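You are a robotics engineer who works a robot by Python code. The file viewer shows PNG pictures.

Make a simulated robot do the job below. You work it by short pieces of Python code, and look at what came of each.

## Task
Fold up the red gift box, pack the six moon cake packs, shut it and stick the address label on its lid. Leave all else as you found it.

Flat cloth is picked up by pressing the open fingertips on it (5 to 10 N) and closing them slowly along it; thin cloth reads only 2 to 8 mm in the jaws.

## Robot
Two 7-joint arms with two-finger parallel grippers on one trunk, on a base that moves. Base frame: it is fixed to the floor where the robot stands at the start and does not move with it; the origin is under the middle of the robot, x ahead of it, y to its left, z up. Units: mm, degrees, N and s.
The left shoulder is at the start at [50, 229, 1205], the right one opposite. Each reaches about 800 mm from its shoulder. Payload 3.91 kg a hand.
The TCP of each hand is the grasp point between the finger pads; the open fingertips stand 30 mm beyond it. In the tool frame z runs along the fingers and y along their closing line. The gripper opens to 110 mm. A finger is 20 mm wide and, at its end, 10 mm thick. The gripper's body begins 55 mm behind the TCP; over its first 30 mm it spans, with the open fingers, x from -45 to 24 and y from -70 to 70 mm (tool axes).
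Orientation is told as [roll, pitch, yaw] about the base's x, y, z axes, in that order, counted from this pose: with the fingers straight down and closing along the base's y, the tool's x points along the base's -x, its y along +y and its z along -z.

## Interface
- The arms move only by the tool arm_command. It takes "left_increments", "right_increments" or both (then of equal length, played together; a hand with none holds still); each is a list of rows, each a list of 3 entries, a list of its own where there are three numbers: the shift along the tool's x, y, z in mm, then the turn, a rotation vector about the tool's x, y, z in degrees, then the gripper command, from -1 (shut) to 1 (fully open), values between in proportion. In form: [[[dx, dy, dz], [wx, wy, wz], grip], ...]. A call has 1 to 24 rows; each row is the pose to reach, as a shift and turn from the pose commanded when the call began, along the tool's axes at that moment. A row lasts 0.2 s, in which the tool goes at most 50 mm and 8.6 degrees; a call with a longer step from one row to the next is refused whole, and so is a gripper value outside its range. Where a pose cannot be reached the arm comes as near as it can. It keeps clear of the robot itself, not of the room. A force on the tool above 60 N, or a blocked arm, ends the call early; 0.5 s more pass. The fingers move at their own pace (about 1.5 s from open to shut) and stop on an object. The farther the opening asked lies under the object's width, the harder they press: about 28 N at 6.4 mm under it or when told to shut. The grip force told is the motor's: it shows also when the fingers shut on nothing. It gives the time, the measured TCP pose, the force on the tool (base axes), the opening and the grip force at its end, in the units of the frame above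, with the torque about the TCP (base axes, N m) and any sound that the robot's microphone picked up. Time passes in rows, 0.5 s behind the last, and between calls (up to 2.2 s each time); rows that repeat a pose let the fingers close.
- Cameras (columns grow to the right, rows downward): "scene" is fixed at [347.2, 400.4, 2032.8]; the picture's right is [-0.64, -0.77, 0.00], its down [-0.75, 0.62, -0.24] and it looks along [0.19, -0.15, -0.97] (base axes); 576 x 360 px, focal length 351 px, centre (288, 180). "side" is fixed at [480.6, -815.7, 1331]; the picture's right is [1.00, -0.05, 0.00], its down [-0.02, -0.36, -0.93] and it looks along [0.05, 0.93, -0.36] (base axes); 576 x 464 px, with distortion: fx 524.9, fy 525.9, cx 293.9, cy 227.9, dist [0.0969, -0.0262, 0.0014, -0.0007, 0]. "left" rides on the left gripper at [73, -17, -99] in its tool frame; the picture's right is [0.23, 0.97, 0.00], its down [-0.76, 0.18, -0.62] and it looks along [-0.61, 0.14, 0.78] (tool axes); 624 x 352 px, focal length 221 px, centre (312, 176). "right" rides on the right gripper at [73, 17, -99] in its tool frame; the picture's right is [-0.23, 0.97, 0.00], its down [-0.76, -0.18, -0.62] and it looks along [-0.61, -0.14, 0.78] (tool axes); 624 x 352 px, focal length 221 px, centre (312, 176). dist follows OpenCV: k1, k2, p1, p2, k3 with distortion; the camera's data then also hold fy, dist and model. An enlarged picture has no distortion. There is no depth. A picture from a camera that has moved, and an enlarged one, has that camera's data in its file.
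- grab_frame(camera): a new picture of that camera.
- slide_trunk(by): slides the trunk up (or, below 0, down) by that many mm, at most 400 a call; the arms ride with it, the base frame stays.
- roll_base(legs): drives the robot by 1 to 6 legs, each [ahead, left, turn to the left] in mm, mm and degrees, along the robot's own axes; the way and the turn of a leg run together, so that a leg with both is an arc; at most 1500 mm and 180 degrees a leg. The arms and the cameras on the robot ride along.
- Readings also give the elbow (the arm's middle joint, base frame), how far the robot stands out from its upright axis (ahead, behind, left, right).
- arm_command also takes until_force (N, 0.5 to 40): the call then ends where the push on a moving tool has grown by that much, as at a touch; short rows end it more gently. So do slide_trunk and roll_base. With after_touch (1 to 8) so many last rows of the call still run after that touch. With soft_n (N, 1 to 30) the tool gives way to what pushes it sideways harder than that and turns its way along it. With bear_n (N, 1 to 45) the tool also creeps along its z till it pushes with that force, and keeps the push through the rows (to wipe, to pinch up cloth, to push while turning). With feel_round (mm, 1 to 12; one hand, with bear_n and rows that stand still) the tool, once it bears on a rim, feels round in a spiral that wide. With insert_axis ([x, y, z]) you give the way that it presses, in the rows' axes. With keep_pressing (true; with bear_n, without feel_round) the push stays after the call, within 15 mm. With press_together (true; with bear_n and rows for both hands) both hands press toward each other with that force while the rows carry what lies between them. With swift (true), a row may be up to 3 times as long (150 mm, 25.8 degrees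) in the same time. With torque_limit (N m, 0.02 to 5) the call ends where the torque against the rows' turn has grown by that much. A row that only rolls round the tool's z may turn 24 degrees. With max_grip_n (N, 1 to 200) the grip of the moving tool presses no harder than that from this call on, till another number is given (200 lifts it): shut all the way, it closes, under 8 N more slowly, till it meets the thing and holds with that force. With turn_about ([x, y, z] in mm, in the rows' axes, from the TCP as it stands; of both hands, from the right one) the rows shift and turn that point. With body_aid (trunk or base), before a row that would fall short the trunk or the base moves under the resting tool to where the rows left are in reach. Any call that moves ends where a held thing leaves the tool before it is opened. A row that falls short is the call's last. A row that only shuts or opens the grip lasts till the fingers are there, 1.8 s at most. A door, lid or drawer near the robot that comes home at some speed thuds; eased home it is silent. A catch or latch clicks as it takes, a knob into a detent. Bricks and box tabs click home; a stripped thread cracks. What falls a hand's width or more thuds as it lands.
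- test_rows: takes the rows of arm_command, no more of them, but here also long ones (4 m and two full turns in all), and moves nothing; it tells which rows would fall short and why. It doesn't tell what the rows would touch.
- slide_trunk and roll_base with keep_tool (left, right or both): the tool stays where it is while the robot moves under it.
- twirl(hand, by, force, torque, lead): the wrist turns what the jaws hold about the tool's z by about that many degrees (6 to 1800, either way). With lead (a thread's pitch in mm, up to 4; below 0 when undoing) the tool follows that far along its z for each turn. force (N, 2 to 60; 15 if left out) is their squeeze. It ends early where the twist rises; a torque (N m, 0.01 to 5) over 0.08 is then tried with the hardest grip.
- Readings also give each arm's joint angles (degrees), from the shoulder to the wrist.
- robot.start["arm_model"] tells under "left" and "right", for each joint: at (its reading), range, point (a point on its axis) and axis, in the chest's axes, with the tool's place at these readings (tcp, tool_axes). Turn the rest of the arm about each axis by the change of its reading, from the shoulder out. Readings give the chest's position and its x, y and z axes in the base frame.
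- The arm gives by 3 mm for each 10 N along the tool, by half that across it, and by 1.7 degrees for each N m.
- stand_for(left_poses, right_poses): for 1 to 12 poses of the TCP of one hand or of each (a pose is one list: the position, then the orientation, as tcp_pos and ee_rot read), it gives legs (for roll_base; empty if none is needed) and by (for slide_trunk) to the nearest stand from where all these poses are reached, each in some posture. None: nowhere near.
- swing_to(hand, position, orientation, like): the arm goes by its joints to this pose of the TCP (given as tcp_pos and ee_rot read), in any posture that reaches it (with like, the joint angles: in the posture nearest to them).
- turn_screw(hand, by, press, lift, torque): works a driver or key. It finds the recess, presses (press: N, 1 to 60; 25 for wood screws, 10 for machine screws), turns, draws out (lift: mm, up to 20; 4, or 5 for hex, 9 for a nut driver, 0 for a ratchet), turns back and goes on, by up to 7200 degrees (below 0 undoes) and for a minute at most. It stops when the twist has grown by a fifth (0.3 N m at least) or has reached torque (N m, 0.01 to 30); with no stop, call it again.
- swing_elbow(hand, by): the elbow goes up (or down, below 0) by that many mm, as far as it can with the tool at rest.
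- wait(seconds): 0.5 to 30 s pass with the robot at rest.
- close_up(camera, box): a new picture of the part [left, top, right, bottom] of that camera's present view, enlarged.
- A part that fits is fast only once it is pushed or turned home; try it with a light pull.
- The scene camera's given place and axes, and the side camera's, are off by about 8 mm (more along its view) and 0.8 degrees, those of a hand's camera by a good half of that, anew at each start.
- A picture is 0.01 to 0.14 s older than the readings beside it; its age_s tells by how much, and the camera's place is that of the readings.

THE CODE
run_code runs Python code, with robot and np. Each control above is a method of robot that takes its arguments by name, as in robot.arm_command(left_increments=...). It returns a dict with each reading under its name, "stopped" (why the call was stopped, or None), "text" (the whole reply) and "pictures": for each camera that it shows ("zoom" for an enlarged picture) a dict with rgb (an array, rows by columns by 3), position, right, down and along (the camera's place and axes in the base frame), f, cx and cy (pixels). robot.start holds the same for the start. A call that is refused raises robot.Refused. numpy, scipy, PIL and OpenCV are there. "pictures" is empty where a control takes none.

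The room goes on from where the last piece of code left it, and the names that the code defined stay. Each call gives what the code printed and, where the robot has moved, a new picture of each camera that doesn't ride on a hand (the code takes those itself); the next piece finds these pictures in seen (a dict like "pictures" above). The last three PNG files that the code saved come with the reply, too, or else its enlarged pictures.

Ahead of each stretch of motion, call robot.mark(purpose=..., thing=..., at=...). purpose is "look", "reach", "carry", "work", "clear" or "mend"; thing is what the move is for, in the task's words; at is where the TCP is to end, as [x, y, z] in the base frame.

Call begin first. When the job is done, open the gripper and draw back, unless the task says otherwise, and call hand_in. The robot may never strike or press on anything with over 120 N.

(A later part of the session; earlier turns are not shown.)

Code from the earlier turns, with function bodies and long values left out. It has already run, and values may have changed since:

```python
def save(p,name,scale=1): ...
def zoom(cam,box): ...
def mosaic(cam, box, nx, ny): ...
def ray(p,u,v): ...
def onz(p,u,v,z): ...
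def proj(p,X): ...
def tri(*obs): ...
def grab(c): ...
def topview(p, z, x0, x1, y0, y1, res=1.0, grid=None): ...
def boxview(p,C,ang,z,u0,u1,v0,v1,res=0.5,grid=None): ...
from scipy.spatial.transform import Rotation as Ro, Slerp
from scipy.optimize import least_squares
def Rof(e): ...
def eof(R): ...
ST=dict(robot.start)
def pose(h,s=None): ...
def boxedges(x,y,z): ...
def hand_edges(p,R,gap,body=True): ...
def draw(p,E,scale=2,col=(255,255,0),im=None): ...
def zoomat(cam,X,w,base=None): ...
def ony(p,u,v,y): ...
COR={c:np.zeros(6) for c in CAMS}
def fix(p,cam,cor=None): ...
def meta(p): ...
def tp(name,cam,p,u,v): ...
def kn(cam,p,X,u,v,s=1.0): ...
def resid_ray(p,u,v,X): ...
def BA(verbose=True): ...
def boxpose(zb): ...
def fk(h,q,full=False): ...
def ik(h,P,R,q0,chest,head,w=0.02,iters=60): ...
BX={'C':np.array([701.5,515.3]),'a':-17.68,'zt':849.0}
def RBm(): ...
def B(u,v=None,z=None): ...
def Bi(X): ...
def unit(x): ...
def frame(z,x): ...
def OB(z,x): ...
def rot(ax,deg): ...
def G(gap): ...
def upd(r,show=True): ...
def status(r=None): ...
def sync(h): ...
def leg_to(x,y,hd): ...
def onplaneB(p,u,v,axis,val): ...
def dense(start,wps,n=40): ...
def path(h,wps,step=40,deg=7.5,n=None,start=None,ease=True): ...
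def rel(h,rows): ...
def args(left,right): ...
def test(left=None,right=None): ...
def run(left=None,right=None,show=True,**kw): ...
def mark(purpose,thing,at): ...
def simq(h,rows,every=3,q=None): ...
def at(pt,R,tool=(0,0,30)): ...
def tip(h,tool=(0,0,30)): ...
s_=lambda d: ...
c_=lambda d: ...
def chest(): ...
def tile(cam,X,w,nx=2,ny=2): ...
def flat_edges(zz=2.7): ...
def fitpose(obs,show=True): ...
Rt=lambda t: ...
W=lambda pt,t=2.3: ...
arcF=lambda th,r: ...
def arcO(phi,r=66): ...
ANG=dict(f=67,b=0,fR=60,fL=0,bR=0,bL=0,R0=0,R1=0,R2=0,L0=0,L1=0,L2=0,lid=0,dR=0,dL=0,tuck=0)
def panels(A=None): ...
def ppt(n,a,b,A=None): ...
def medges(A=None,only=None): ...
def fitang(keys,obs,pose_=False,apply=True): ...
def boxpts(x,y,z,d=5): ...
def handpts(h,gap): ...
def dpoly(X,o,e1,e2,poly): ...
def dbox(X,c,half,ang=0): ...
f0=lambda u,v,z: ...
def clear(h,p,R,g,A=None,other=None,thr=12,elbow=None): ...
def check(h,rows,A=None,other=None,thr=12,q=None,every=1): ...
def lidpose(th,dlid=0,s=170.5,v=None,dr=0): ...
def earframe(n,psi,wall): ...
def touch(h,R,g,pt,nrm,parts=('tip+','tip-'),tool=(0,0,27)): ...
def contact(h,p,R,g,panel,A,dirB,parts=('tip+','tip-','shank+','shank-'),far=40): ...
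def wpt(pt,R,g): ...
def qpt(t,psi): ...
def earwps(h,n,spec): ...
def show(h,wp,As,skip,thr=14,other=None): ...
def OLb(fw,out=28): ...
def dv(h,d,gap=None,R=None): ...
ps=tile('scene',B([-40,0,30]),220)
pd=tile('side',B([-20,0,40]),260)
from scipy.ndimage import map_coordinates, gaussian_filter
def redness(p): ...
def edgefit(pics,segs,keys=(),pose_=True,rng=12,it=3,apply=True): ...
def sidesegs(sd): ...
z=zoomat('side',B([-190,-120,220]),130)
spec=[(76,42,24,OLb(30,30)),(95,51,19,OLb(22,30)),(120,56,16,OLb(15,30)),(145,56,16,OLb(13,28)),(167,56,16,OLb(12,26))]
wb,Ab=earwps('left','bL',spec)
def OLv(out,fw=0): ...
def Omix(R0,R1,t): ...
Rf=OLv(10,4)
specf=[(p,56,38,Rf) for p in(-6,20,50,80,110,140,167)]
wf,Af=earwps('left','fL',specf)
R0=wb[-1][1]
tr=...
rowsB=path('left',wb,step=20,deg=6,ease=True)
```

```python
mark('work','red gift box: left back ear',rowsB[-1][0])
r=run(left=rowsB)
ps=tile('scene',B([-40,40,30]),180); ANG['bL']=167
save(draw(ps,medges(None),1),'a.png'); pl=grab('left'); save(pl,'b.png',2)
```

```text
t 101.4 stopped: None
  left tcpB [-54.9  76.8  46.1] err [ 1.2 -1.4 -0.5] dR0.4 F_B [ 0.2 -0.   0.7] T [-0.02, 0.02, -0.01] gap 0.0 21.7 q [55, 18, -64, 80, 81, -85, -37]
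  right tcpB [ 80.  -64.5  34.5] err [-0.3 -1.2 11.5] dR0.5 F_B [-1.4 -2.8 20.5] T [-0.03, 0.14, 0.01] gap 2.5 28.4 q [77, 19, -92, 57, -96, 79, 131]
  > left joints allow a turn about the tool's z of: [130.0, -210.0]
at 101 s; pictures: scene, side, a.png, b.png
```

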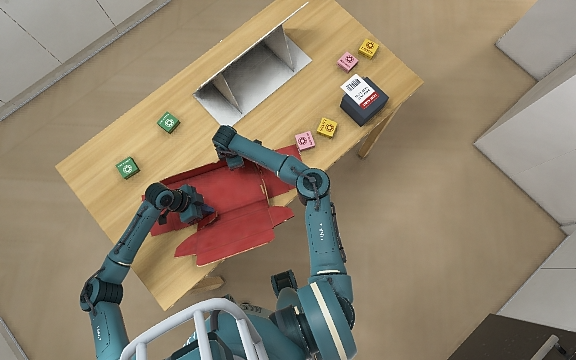

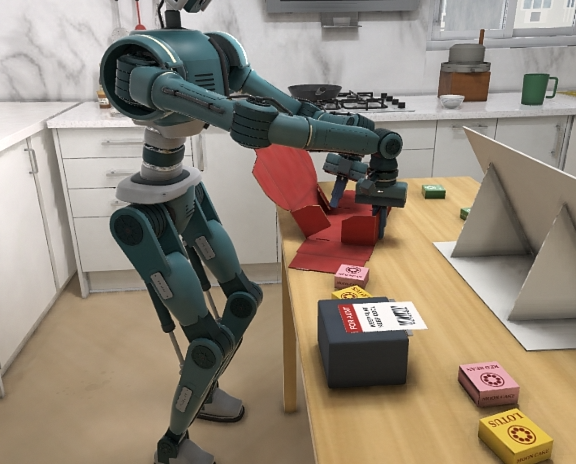

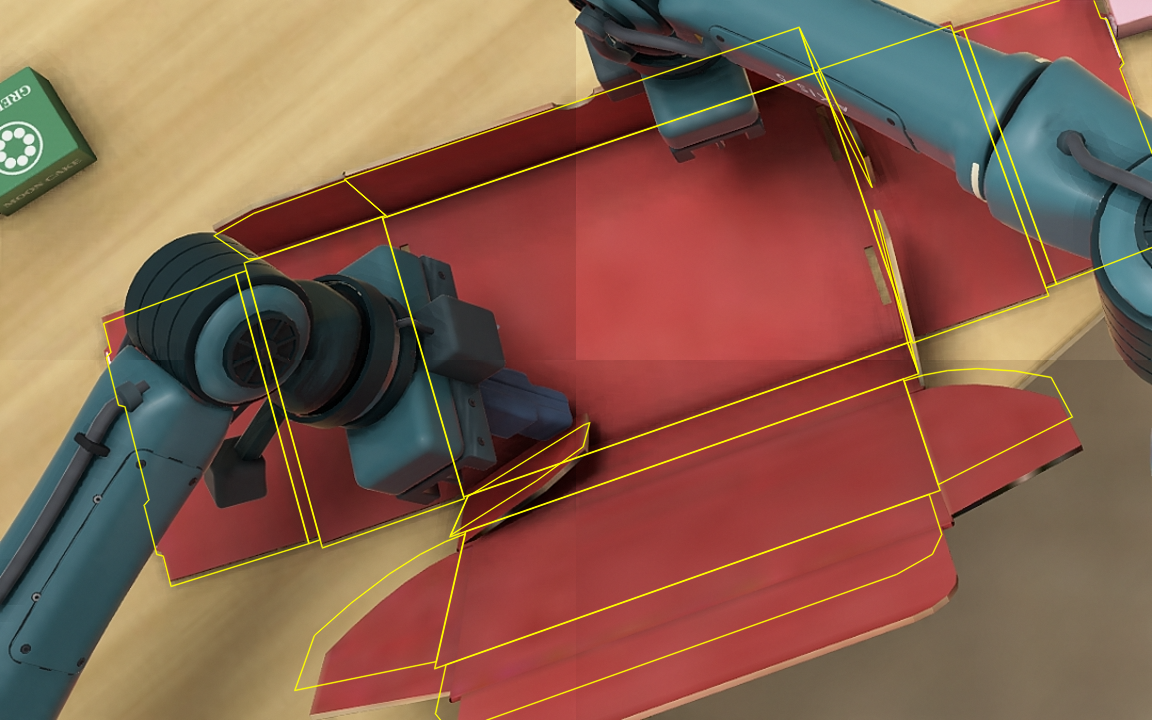

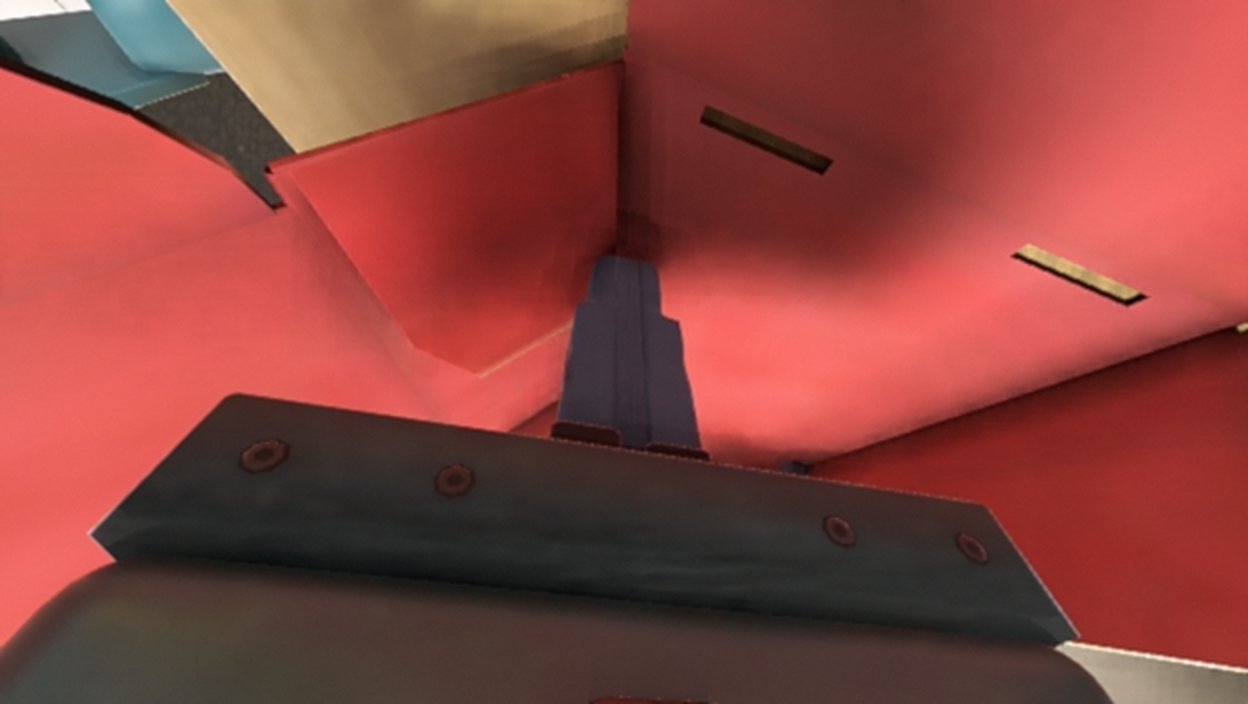

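```python
rows1=path('left',tr+[wf[0]],step=38,deg=7.8)
print(len(rows1))
if test(left=rows1):
    mark('reach','red gift box: left front ear',rows1[-1][0]); r=run(left=rows1)
    rows2=path('left',wf[1:],step=21,deg=7)
    print(len(rows2))
    if not r['stopped'] and test(left=rows2):
        mark('work','red gift box: left front ear',rows2[-1][0]); r=run(left=rows2)
ANG.update(bL=85,fL=167)
ps=tile('scene',B([-30,80,30]),190)
save(draw(ps,medges(None),1),'a.png'); pl=grab('left'); save(pl,'b.png',2); save(ps,'c.png')
```

```text
14
test(14): every row is in reach
t 104.7 stopped: None
  left tcpB [101.5 178.   64.4] err [ 2.4 -0.  -2. ] dR0.7 F_B [ 0.3 -0.7  0.4] T [0.01, 0.01, -0.01] gap 0.0 21.8 q [72, 13, -71, 49, 74, -81, -149]
  right tcpB [ 79.9 -64.4  34.5] err [-0.3 -1.1 11.5] dR0.5 F_B [-1.  -3.  20.1] T [-0.08, 0.14, 0.06] gap 2.5 28.2 q [77, 20, -92, 57, -96, 79, 131]
  > left joints allow a turn about the tool's z of: [20.0, -330.0]
10
test(10): every row is in reach
t 107.5 stopped: None
  left tcpB [55.1 77.3 64.1] err [ 1.1 -1.3 -0.8] dR0.6 F_B [-0.1 -0.4  0.8] T [0.01, -0.01, -0.03] gap 0.0 21.7 q [70, 7, -74, 59, 70, -81, -133]
  right tcpB [ 79.9 -64.4  34.5] err [-0.3 -1.1 11.5] dR0.5 F_B [-0.5 -2.  19.7] T [-0.08, 0.09, 0.04] gap 2.5 28.3 q [77, 19, -92, 57, -96, 79, 131]
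  > left joints allow a turn about the tool's z of: [40.0, -330.0]
at 108 s; pictures: scene, side, a.png, b.png, c.png
```

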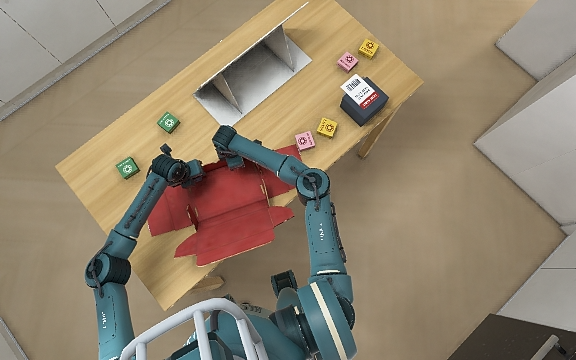

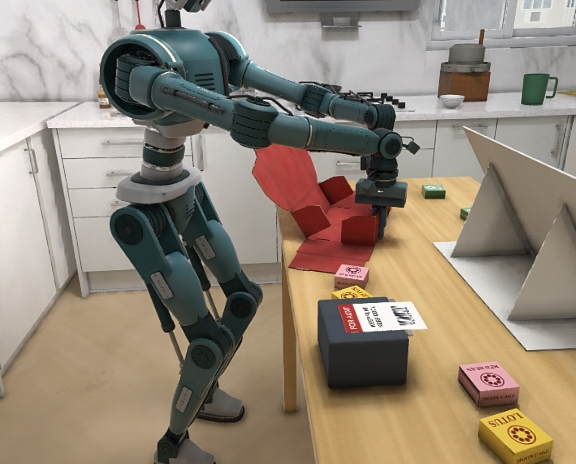

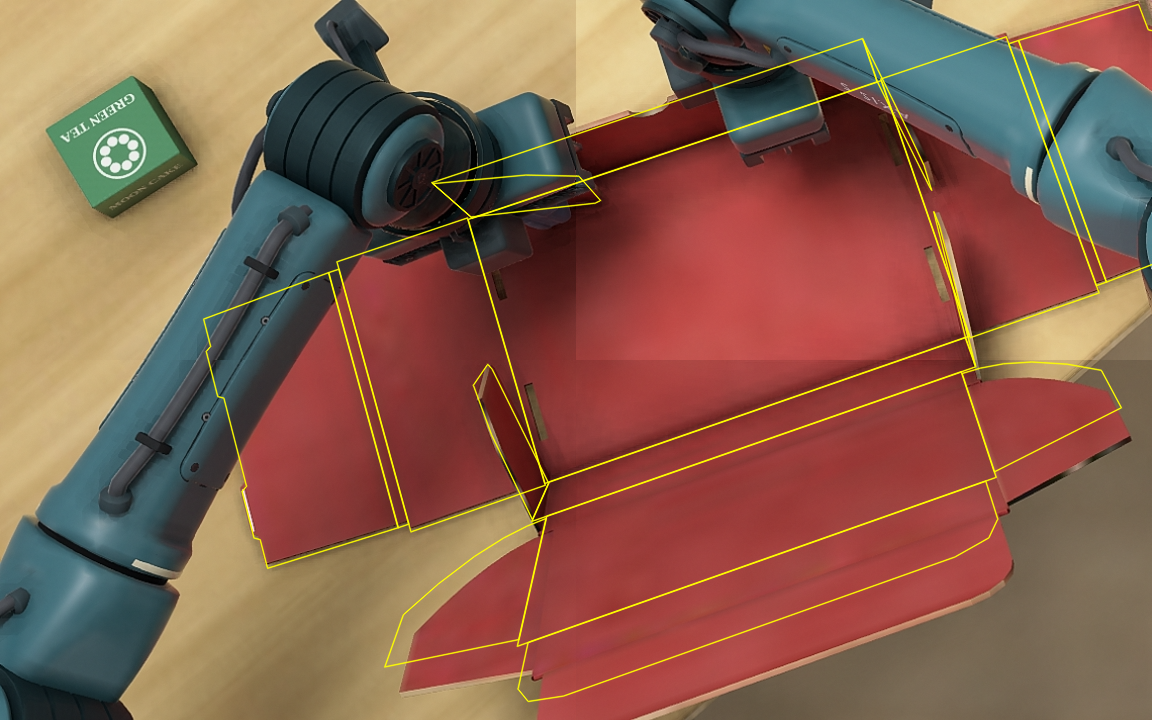

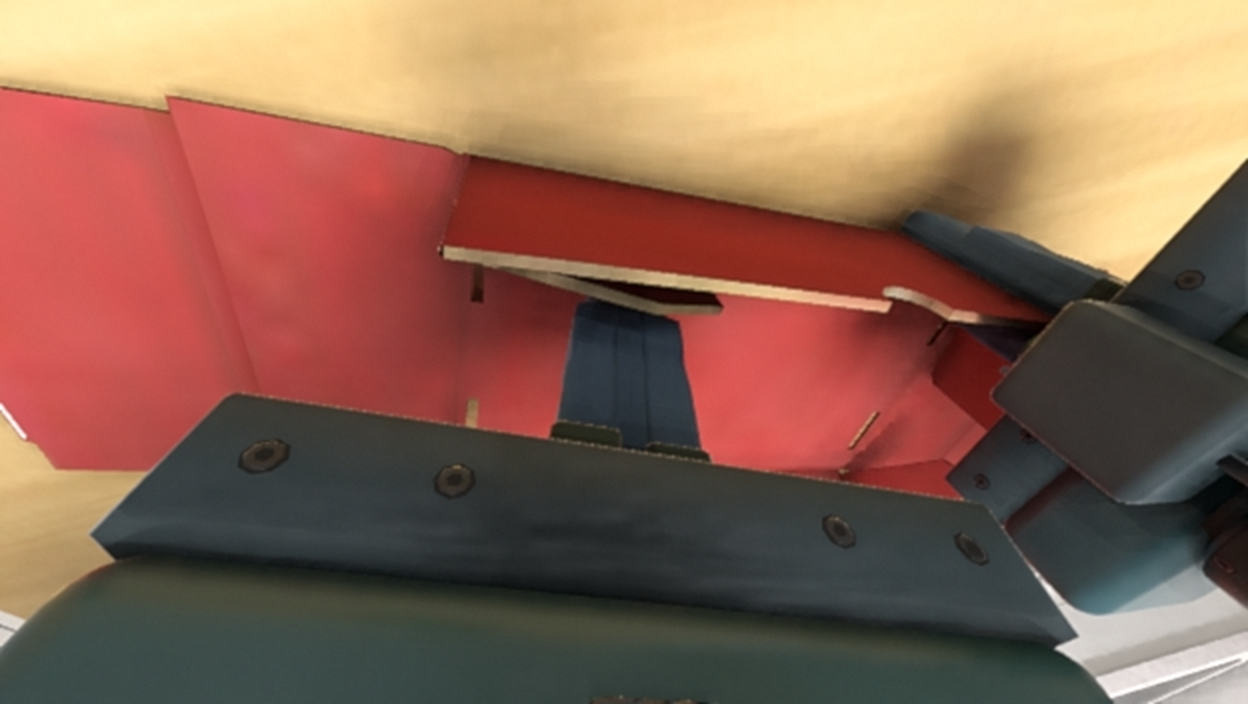

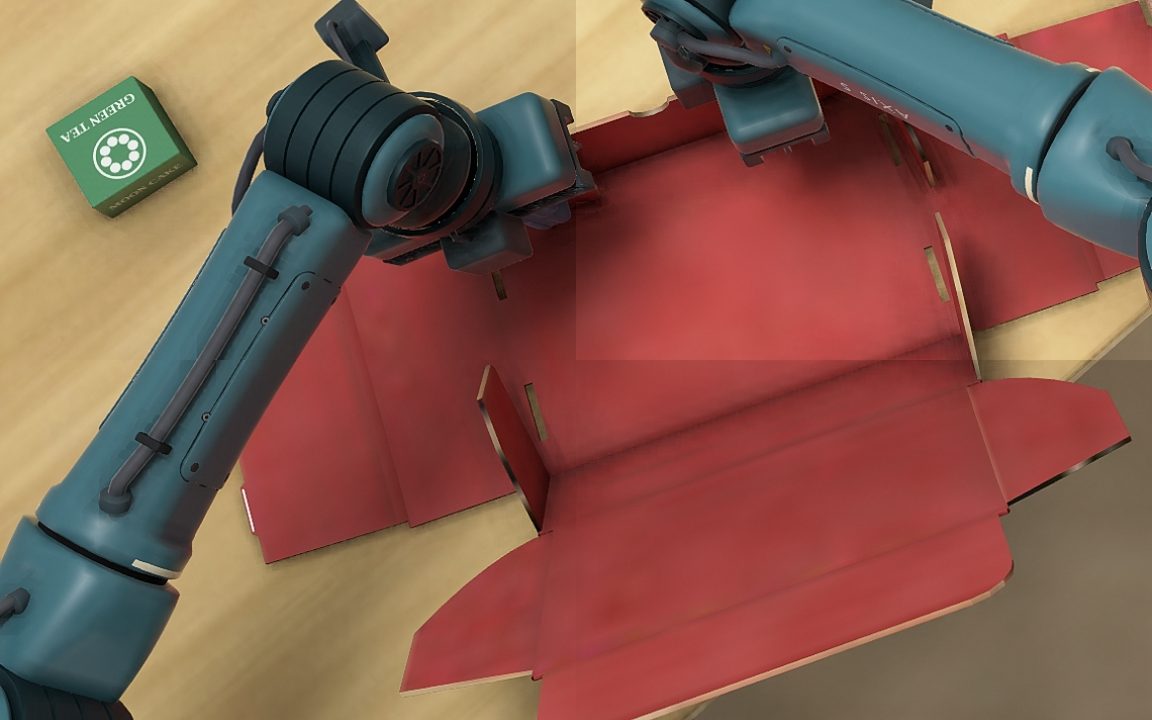

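```python
pd=tile('side',B([-20,0,40]),260)
fitang(['b','lid','bL','bR'],[(ps,400,692,'dL',66,125),(ps,414,633,'dL',66,68),(ps,1131,439,'dR',66,125),(ps,1108,391,'dR',66,68),(ps,534,679,'lid',113,155),(ps,1008,512,'lid',-113,155),(ps,539,533,'b',121,75.5),(ps,979,381,'b',-121,75.5),(ps,480,400,'bL',74.5,57),(ps,488,365,'bL',74.5,6.5),(ps,946,237,'bR',74.5,57),(ps,938,212,'bR',74.5,6.5)])
edgefit([ps],sidesegs('L')+sidesegs('R'),rng=10,apply=False)
pl=fix(pl,'left') if 'left' in COR else pl
print(COR.keys())
for (u,v,n) in((166/2,96/2,'L0 front corner 80.5,200'),(168/2,111/2,'L1 76,200'),(56/2,469/2,'tip back corner -73.5,279'),(25/2,438/2,'tab -55,282'),(468/2,154/2,'foot 80.9,121')):
    print(n,onplaneB(pl,u,v,2,2.7))
save(draw(pl,medges(None),2),'a.png'); save(draw(pd,medges(None),1),'b.png')
```

```text
{'b': 60.6, 'lid': -3.9, 'bL': 86.3, 'bR': 84.1} pose [] res [1.8 1.4 1.  0.3 1.  0.5 1.1 1.  1.5 1.6 0.4 1.4]
n 55 med|res| 0.47 {} dC(box) [1.8 0.1] da 0.01 {'R0': -0.6, 'R2': -1.4, 'L0': -0.3, 'L2': 0.1}
dict_keys(['scene', 'side', 'left', 'right'])
L0 front corner 80.5,200 [ 78.8 199.2   2.7]
L1 76,200 [ 75.1 199.8   2.7]
tip back corner -73.5,279 [-73.8 277.7   2.7]
tab -55,282 [-55.5 279.9   2.7]
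foot 80.9,121 [ 78.6 122.6   2.7]
at 108 s; pictures: a.png, b.png
```

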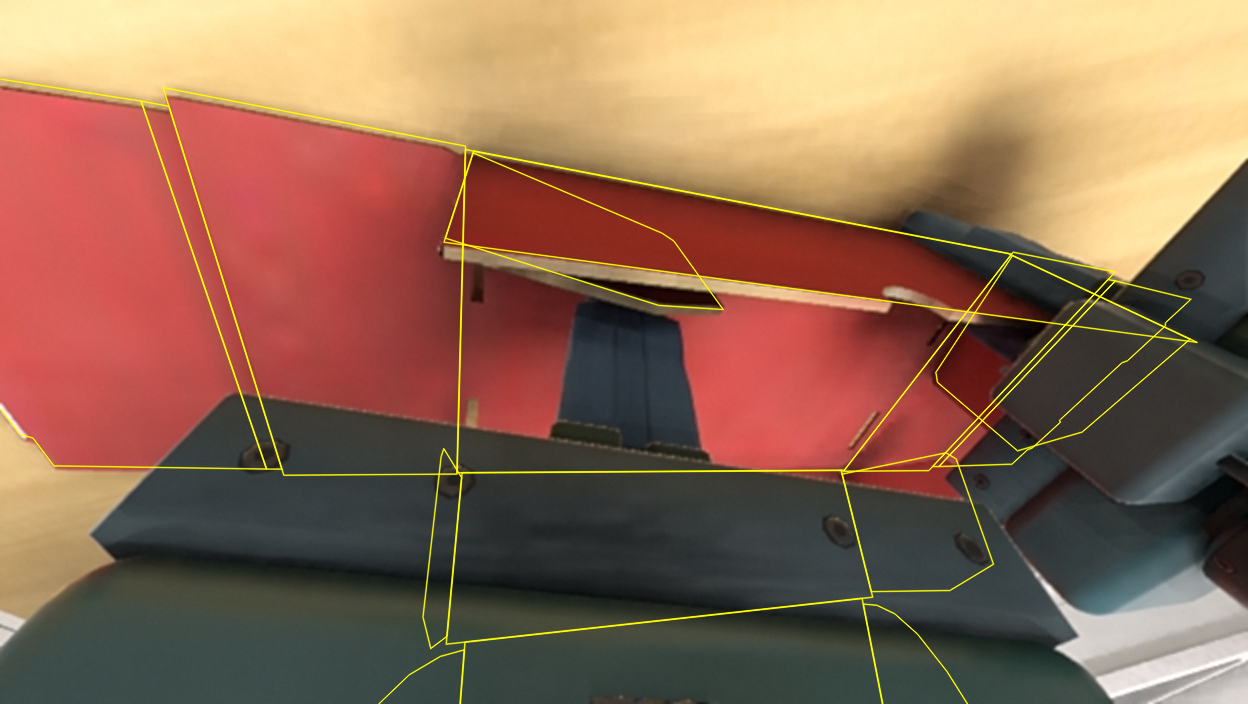

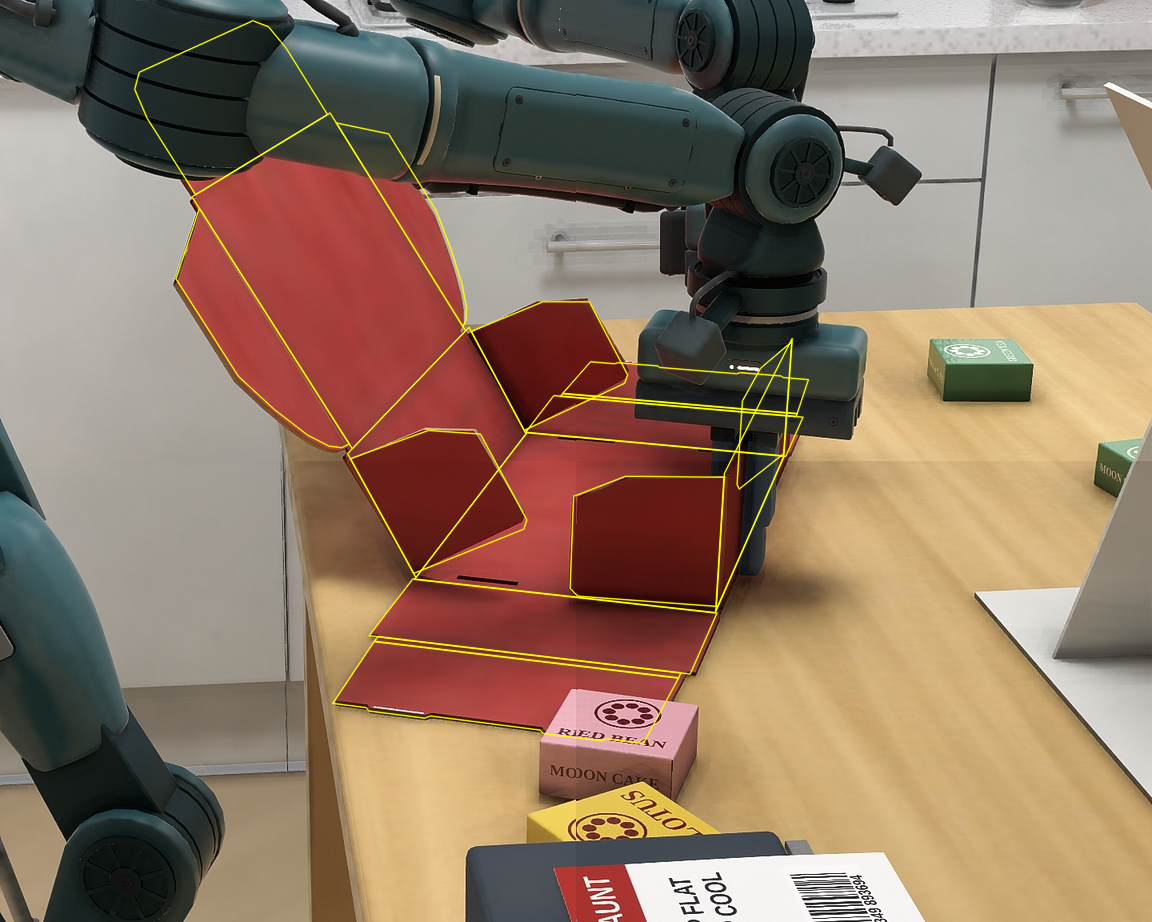

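```python
RV=OLv(0,0); U0=8
wps=[wpt([32,88,36],OLv(9,3),-1),wpt([20,122,36],OLv(8,3),-1),wpt([13,185,34],OLv(5,2),-1),wpt([U0,270,26],OLv(1,0),-1),wpt([U0,292.5,14],RV,-1),wpt([U0,293,6],RV,-1)]
rows=path('left',wps,step=38)
ANG['fL']=85
check('left',rows,other=[*pose('right'),-0.95],thr=8); simq('left',rows,every=3)
if test(left=rows):
    mark('reach','red gift box: left side panel edge',rows[-1][0]); r=run(left=rows)
pl=fix(grab('left'),'left'); save(draw(pl,medges(None)+hand_edges(*pose('left'),0,False),2),'a.png')
z=fix(zoomat('left',B([U0,280,2]),150,base=pl),'left'); save(draw(z,medges(None)+hand_edges(*pose('left'),0,False),2),'b.png')
ps=tile('scene',B([-30,80,30]),190); save(draw(ps,medges(None),1),'c.png')
```

```text
l 1 [ 18. 127.  66.]  [(-1.4, 'tip+', 'fL'), (-1.4, 'tip-', 'fL'), (-0.9, 'shank+', 'fL'), (-0.9, 'shank-', 'fL')]
l 7 [  8. 293.  36.]  [(4.7, 'tip+', 'L2'), (6.0, 'tip+', 'table'), (6.0, 'tip-', 'table')]
0 tcp [28.9 96.7 65.6] q [69, 13, -74, 70, 70, -83, -129] e 0.0 0.0 elb [-184.  348.  249.] wr [ 19. 126. 253.]
3 tcp [ 11.6 192.3  63.7] q [68, 27, -74, 81, 71, -87, -132] e 0.0 0.0 elb [-208.  420.  252.] wr [  5. 208. 253.]
6 tcp [  8.  288.2  48.9] q [67, 36, -75, 81, 72, -87, -140] e 0.0 0.0 elb [-235.  465.  258.] wr [  8. 289. 239.]
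7 tcp [  8. 293.  36.] q [66, 36, -76, 80, 71, -86, -141] e 0.0 0.0 elb [-237.  465.  253.] wr [  8. 293. 226.]
test(8): every row is in reach
t 109.7 stopped: None
  left tcpB [ 10.7 292.2  34.7] err [ 2.2 -1.7 -1.3] dR0.6 F_B [-0.   0.9 -0.3] T [0.04, 0.01, -0.01] gap 0.0 21.9 q [66, 36, -76, 79, 72, -86, -142]
  right tcpB [ 79.9 -64.4  34.5] err [-0.3 -1.1 11.5] dR0.4 F_B [-1.2 -2.1 19.8] T [-0.07, 0.1, 0.03] gap 2.5 28.1 q [77, 20, -92, 57, -96, 79, 131]
  > left joints allow a turn about the tool's z of: [30.0, -360.0]
at 110 s; pictures: scene, side, a.png, b.png, c.png
```

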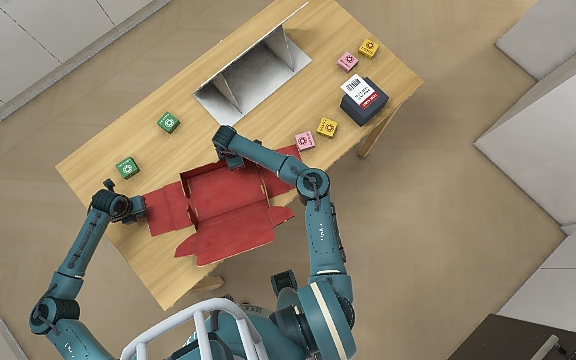

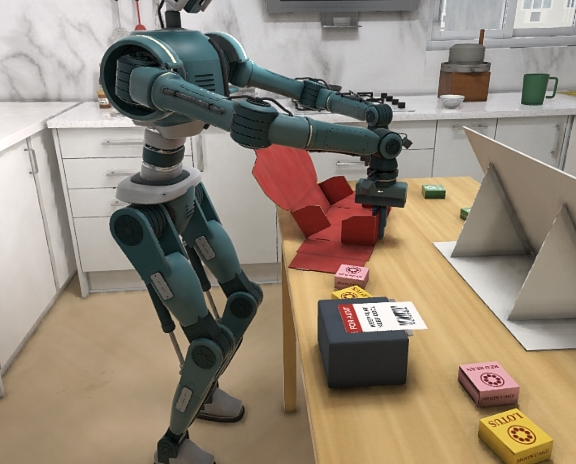

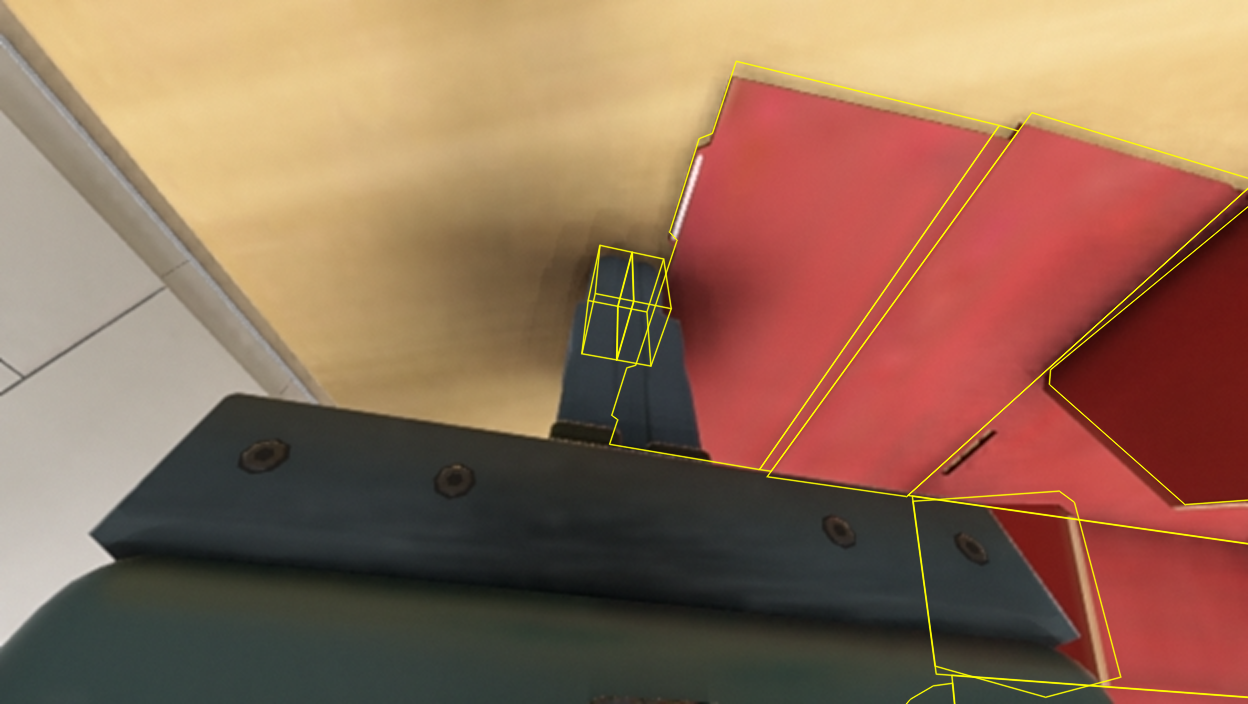

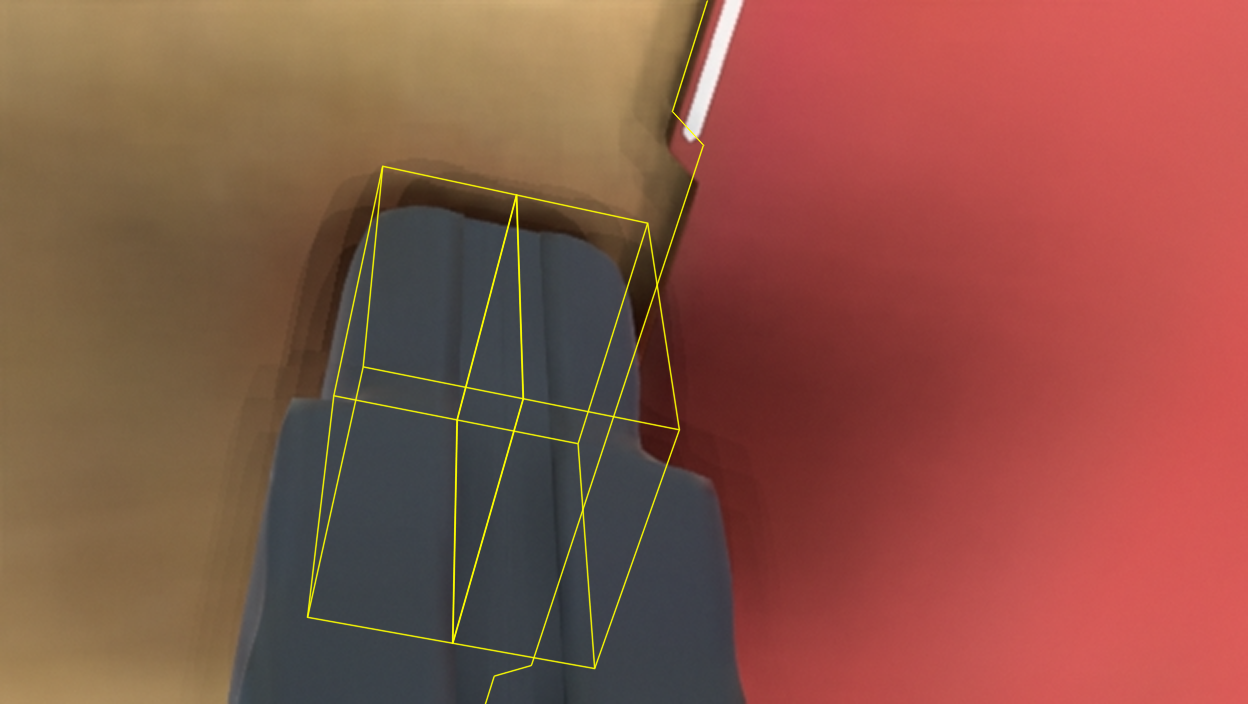

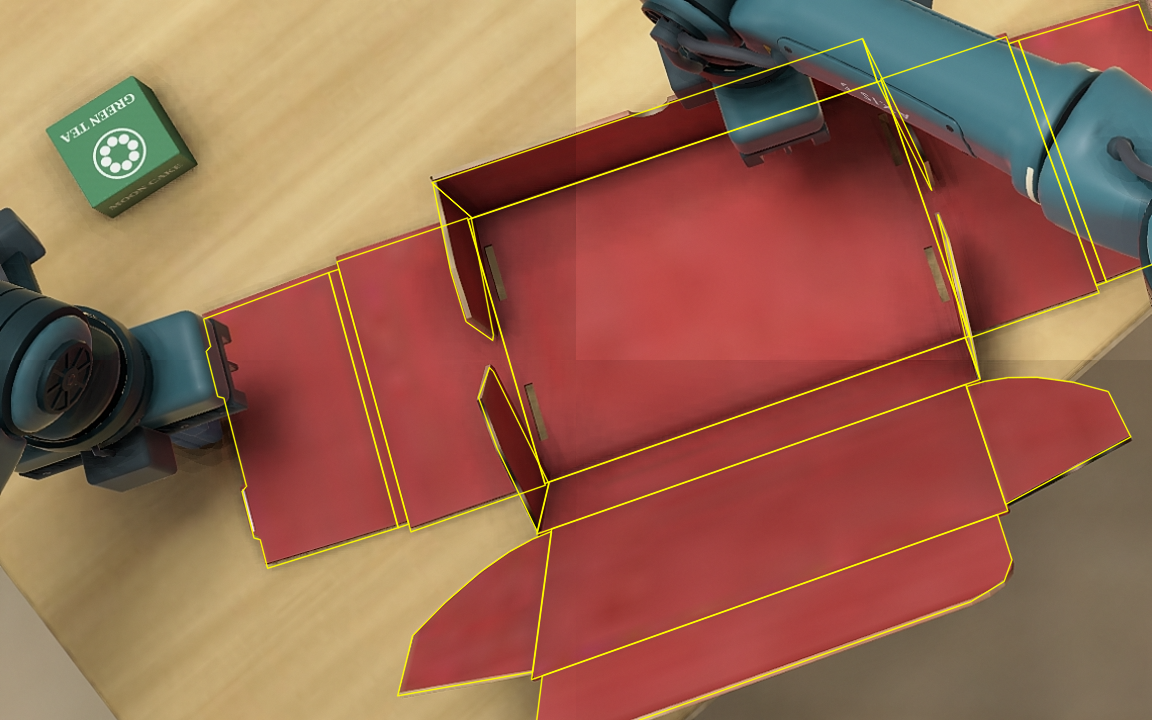

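```python
def OS(sd,out): return OB([0,-sd*s_(out),-c_(out)],[1,0,0])
def sedge(sd,u,beta,hc,comp,out,g=0,L=155.0):
    "free edge on the back of the inner finger, hc above its end"
    R=OS(sd,out);rho=L-comp
    return [at([u,sd*(123.5+rho*c_(beta)),1.35+rho*s_(beta)],R,(0,sd*(g/2+10),30-hc)),R,G(g)]
def sface(sd,u,beta,phi,r,out,g,back=1.0,press=0):
    "inner fingertip on the inner wall's outer face, r from the top fold"
    R=OS(sd,out);t=beta+phi
    v=123.5+76.5*c_(beta)+r*c_(t)+(1.35-press)*s_(t);z=1.35+76.5*s_(beta)+r*s_(t)-(1.35-press)*c_(t)
    return [at([u,sd*v,z],R,(0,sd*(g/2+10*back),30)),R,G(g)]
def flat(sd,u,vb,z): R=OS(sd,0);return [at([u,sd*vb,z],R,(0,sd*10,30)),R,-1]
UL=6
pick=[flat(1,UL,281.8,-1),flat(1,UL,278,-1.8),flat(1,UL,274.3,-1.6),flat(1,UL,274,-0.5)]
sp=[(2,1.35,4.6,5),(5.5,1.35,4.8,12),(11,1.6,5,20),(18,3.5,4,26),(26,8.5,2,29),(33,12,1,30),(37,13.5,.5,30)]
pick+=[sedge(1,UL,b,hc,c,o) for b,hc,c,o in sp]
As=[{}]*4+[{'L0':b} for b,*_ in sp]
oth=[*pose('right'),-0.95]
show('left',pick,As,['L2','table'],other=oth)
sp2=[(47,0,62,30,10),(58,0,62,30,24),(69,0,62,30,38),(80,0,62,30,52),(90,2,62,30,64),(92,14,62,29,76),(92,28,62,27,76),(92,42,62,24,76),(92,54,62,21,76),(92,60,62,20,76)]
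over=[sedge(1,UL,b,15.5,0,o,g) if b<55 else sface(1,UL,b,p,r_,o,g) for b,p,r_,o,g in sp2]
show('left',over,[{'L0':b,'L1':p,'fL':90,'bL':90} for b,p,*_ in sp2],[],other=oth)
test(left=pick); test(left=pick+over)
```

```text
{} [  6. 292.  -1.] q [65, 37, -76, 80, 71, -86, -141]  []
{} [  6. 288.  -2.] q [65, 36, -76, 80, 71, -86, -140]  []
{} [  6. 284.  -2.] q [65, 36, -76, 80, 71, -86, -140]  []
{} [  6. 284.  -0.] q [65, 36, -76, 80, 71, -86, -140]  []
{'L0': 2} [  6. 284.   4.] q [64, 38, -74, 81, 74, -84, -142]  []
{'L0': 5.5} [  6. 283.  12.] q [63, 40, -70, 80, 80, -81, -147]  []
{'L0': 11} [  6. 280.  25.] q [61, 42, -67, 80, 86, -79, -151]  []
{'L0': 18} [  6. 275.  40.] q [60, 44, -64, 80, 92, -78, -154]  []
{'L0': 26} [  6. 266.  56.] q [60, 44, -62, 80, 94, -79, -154]  []
{'L0': 33} [  6. 255.  70.] q [61, 43, -62, 81, 95, -79, -152]  []
{'L0': 37} [  6. 249.  78.] q [62, 43, -62, 82, 95, -80, -151]  []
{'L0': 47, 'L1': 0, 'fL': 90, 'bL': 90} [  6. 234.  94.] q [63, 42, -61, 83, 94, -81, -148]  [(-1.4, 'tip+', 'L2'), (10.6, 'shank+', 'L2')]
{'L0': 58, 'L1': 0, 'fL': 90, 'bL': 90} [  6. 217. 107.] q [65, 40, -61, 85, 94, -82, -145]  [(-0.6, 'tip+', 'L2'), (9.6, 'shank+', 'L2')]
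{'L0': 69, 'L1': 0, 'fL': 90, 'bL': 90} [  6. 200. 116.] q [66, 38, -62, 85, 94, -82, -142]  [(-0.0, 'tip+', 'L2'), (10.1, 'shank+', 'L2')]
{'L0': 80, 'L1': 0, 'fL': 90, 'bL': 90} [  6. 180. 120.] q [67, 36, -62, 85, 93, -82, -139]  [(-0.0, 'tip+', 'L2'), (11.1, 'shank+', 'L2')]
{'L0': 90, 'L1': 2, 'fL': 90, 'bL': 90} [  6. 159. 119.] q [67, 34, -63, 85, 92, -81, -137]  [(-0.1, 'tip+', 'L2'), (13.5, 'shank+', 'L2')]
{'L0': 92, 'L1': 14, 'fL': 90, 'bL': 90} [  6. 147. 115.] q [67, 32, -64, 85, 90, -81, -136]  [(-0.1, 'tip+', 'L2')]
{'L0': 92, 'L1': 28, 'fL': 90, 'bL': 90} [  6. 134. 110.] q [68, 29, -66, 85, 88, -81, -133]  [(-0.1, 'tip+', 'L2')]
{'L0': 92, 'L1': 42, 'fL': 90, 'bL': 90} [  6. 123. 104.] q [69, 27, -68, 84, 86, -82, -131]  [(-0.1, 'tip+', 'L2')]
{'L0': 92, 'L1': 54, 'fL': 90, 'bL': 90} [  6. 115.  96.] q [70, 25, -70, 83, 84, -83, -129]  [(-0.1, 'tip+', 'L2')]
{'L0': 92, 'L1': 60, 'fL': 90, 'bL': 90} [  6. 112.  92.] q [70, 24, -70, 82, 83, -83, -129]  [(-0.1, 'tip+', 'L2')]
test(11): every row is in reach
test(21): every row is in reach
at 110 s; pictures: scene, side
```

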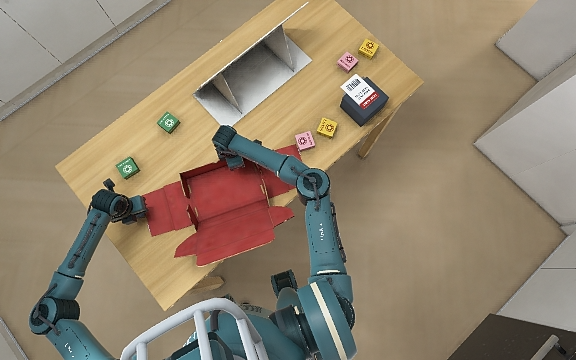

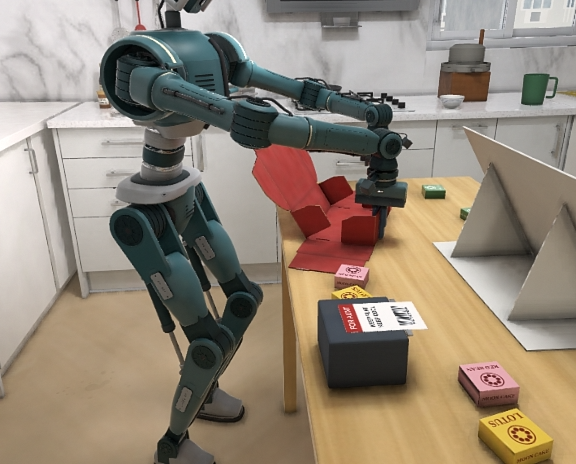

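```python
mark('reach','red gift box: left side panel edge',pick[3][0])
r=run(left=pick[:4]); print(tip('left',(0,10,30)))
pl=fix(grab('left'),'left')
z=fix(zoomat('left',B([U0,280,2]),150,base=pl),'left'); save(draw(z,medges(None)+hand_edges(*pose('left'),0,False),2),'b.png')
z2=zoomat('side',B([6,275,10]),96); save(z2,'a.png',2)
```

```text
t 110.6 stopped: None
  left tcpB [  8.  288.1  30.9] err [3.3 3.1 1.4] dR0.4 F_B [0.4 7.6 6.5] T [0.19, -0.1, 0.04] gap 0.0 21.5 q [65, 36, -76, 79, 71, -86, -140]
  right tcpB [ 79.9 -64.4  34.5] err [-0.3 -1.1 11.5] dR0.5 F_B [-0.5 -3.9 19.7] T [-0.02, 0.1, 0.08] gap 2.5 28.3 q [77, 20, -92, 57, -96, 79, 131]
  > left joints allow a turn about the tool's z of: [30.0, -360.0]
[  8.1 278.1   0.9]
at 111 s; pictures: scene, side, b.png, a.png
```

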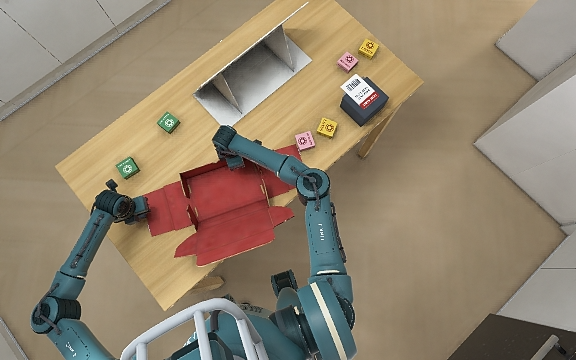

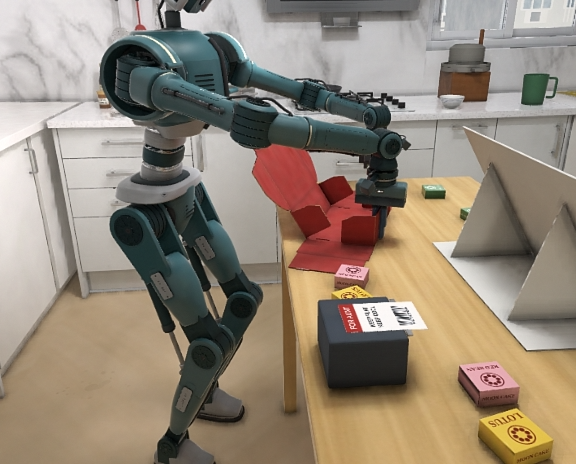

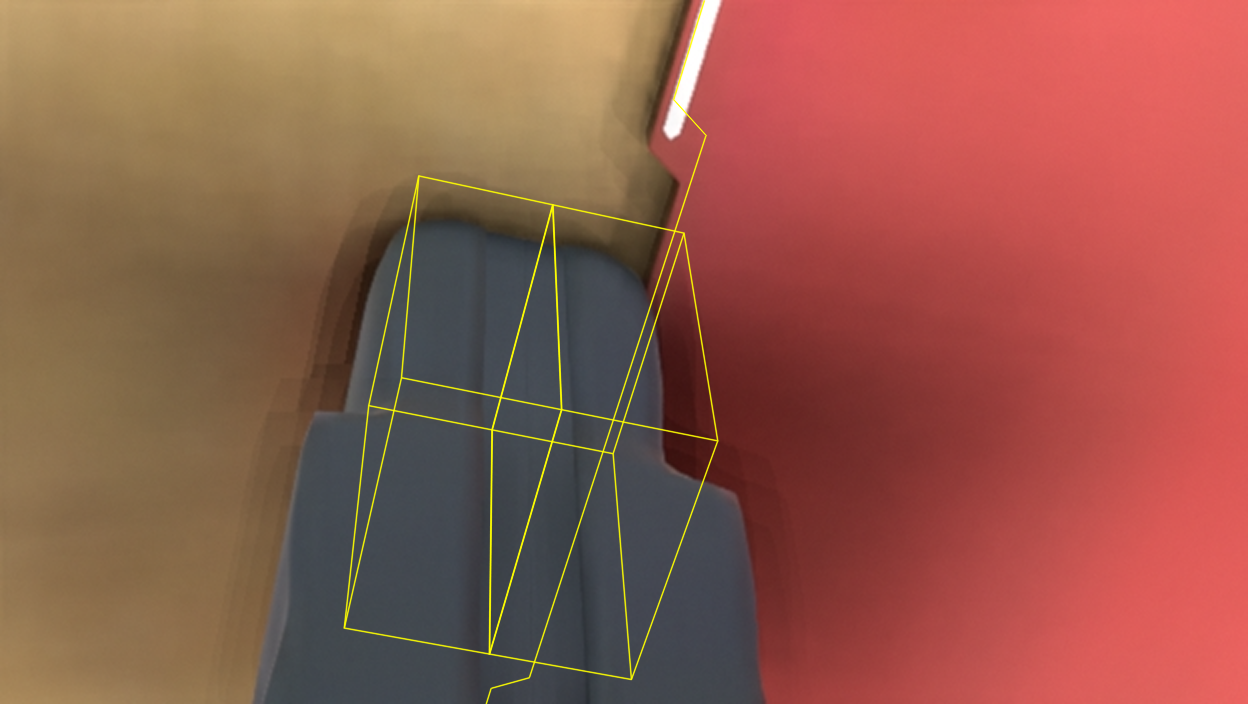

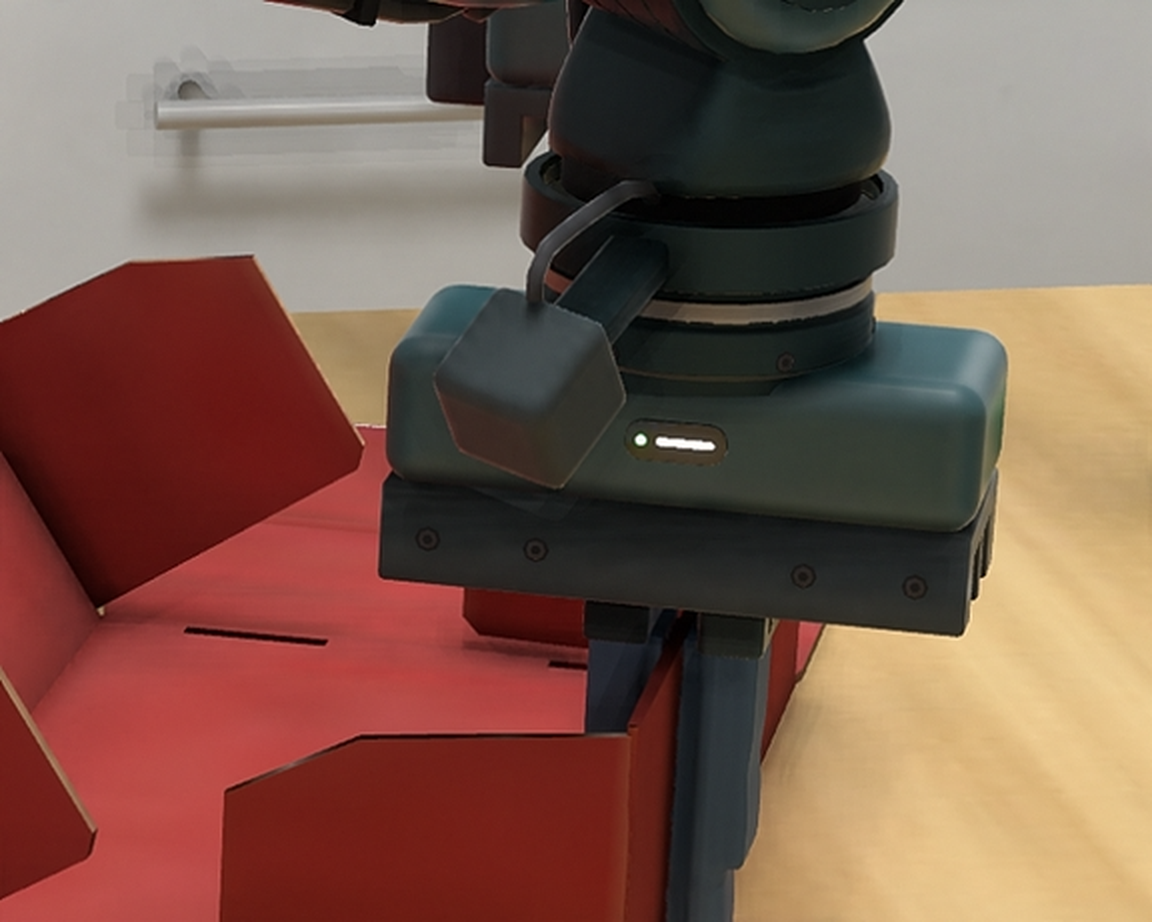

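```python
mark('work','red gift box: raise left side wall',pick[-1][0])
r=run(left=pick[4:]); print(tip('left',(0,10,30)))
pl=fix(grab('left'),'left'); save(draw(pl,medges({'L0':37}),2),'a.png')
ps=tile('scene',B([-30,80,30]),190); save(draw(ps,medges({'L0':37}),1),'c.png')
```

```text
t 112.5 stopped: None
  left tcpB [  6.5 264.1 101.6] err [ 0.6  0.1 -2. ] dR0.5 F_B [-0.2  2.9 -0.2] T [0.03, -0.02, 0.05] gap 0.0 21.9 q [62, 42, -62, 81, 95, -80, -151]
  right tcpB [ 79.9 -64.4  34.5] err [-0.4 -1.1 11.5] dR0.4 F_B [-1.1 -3.4 20.1] T [0.0, 0.14, 0.06] gap 2.5 27.9 q [77, 19, -92, 57, -96, 79, 131]
  > left joints allow a turn about the tool's z of: [20.0, -320.0]
[  6.5 240.4  80.6]
at 112 s; pictures: scene, side, a.png, c.png
```

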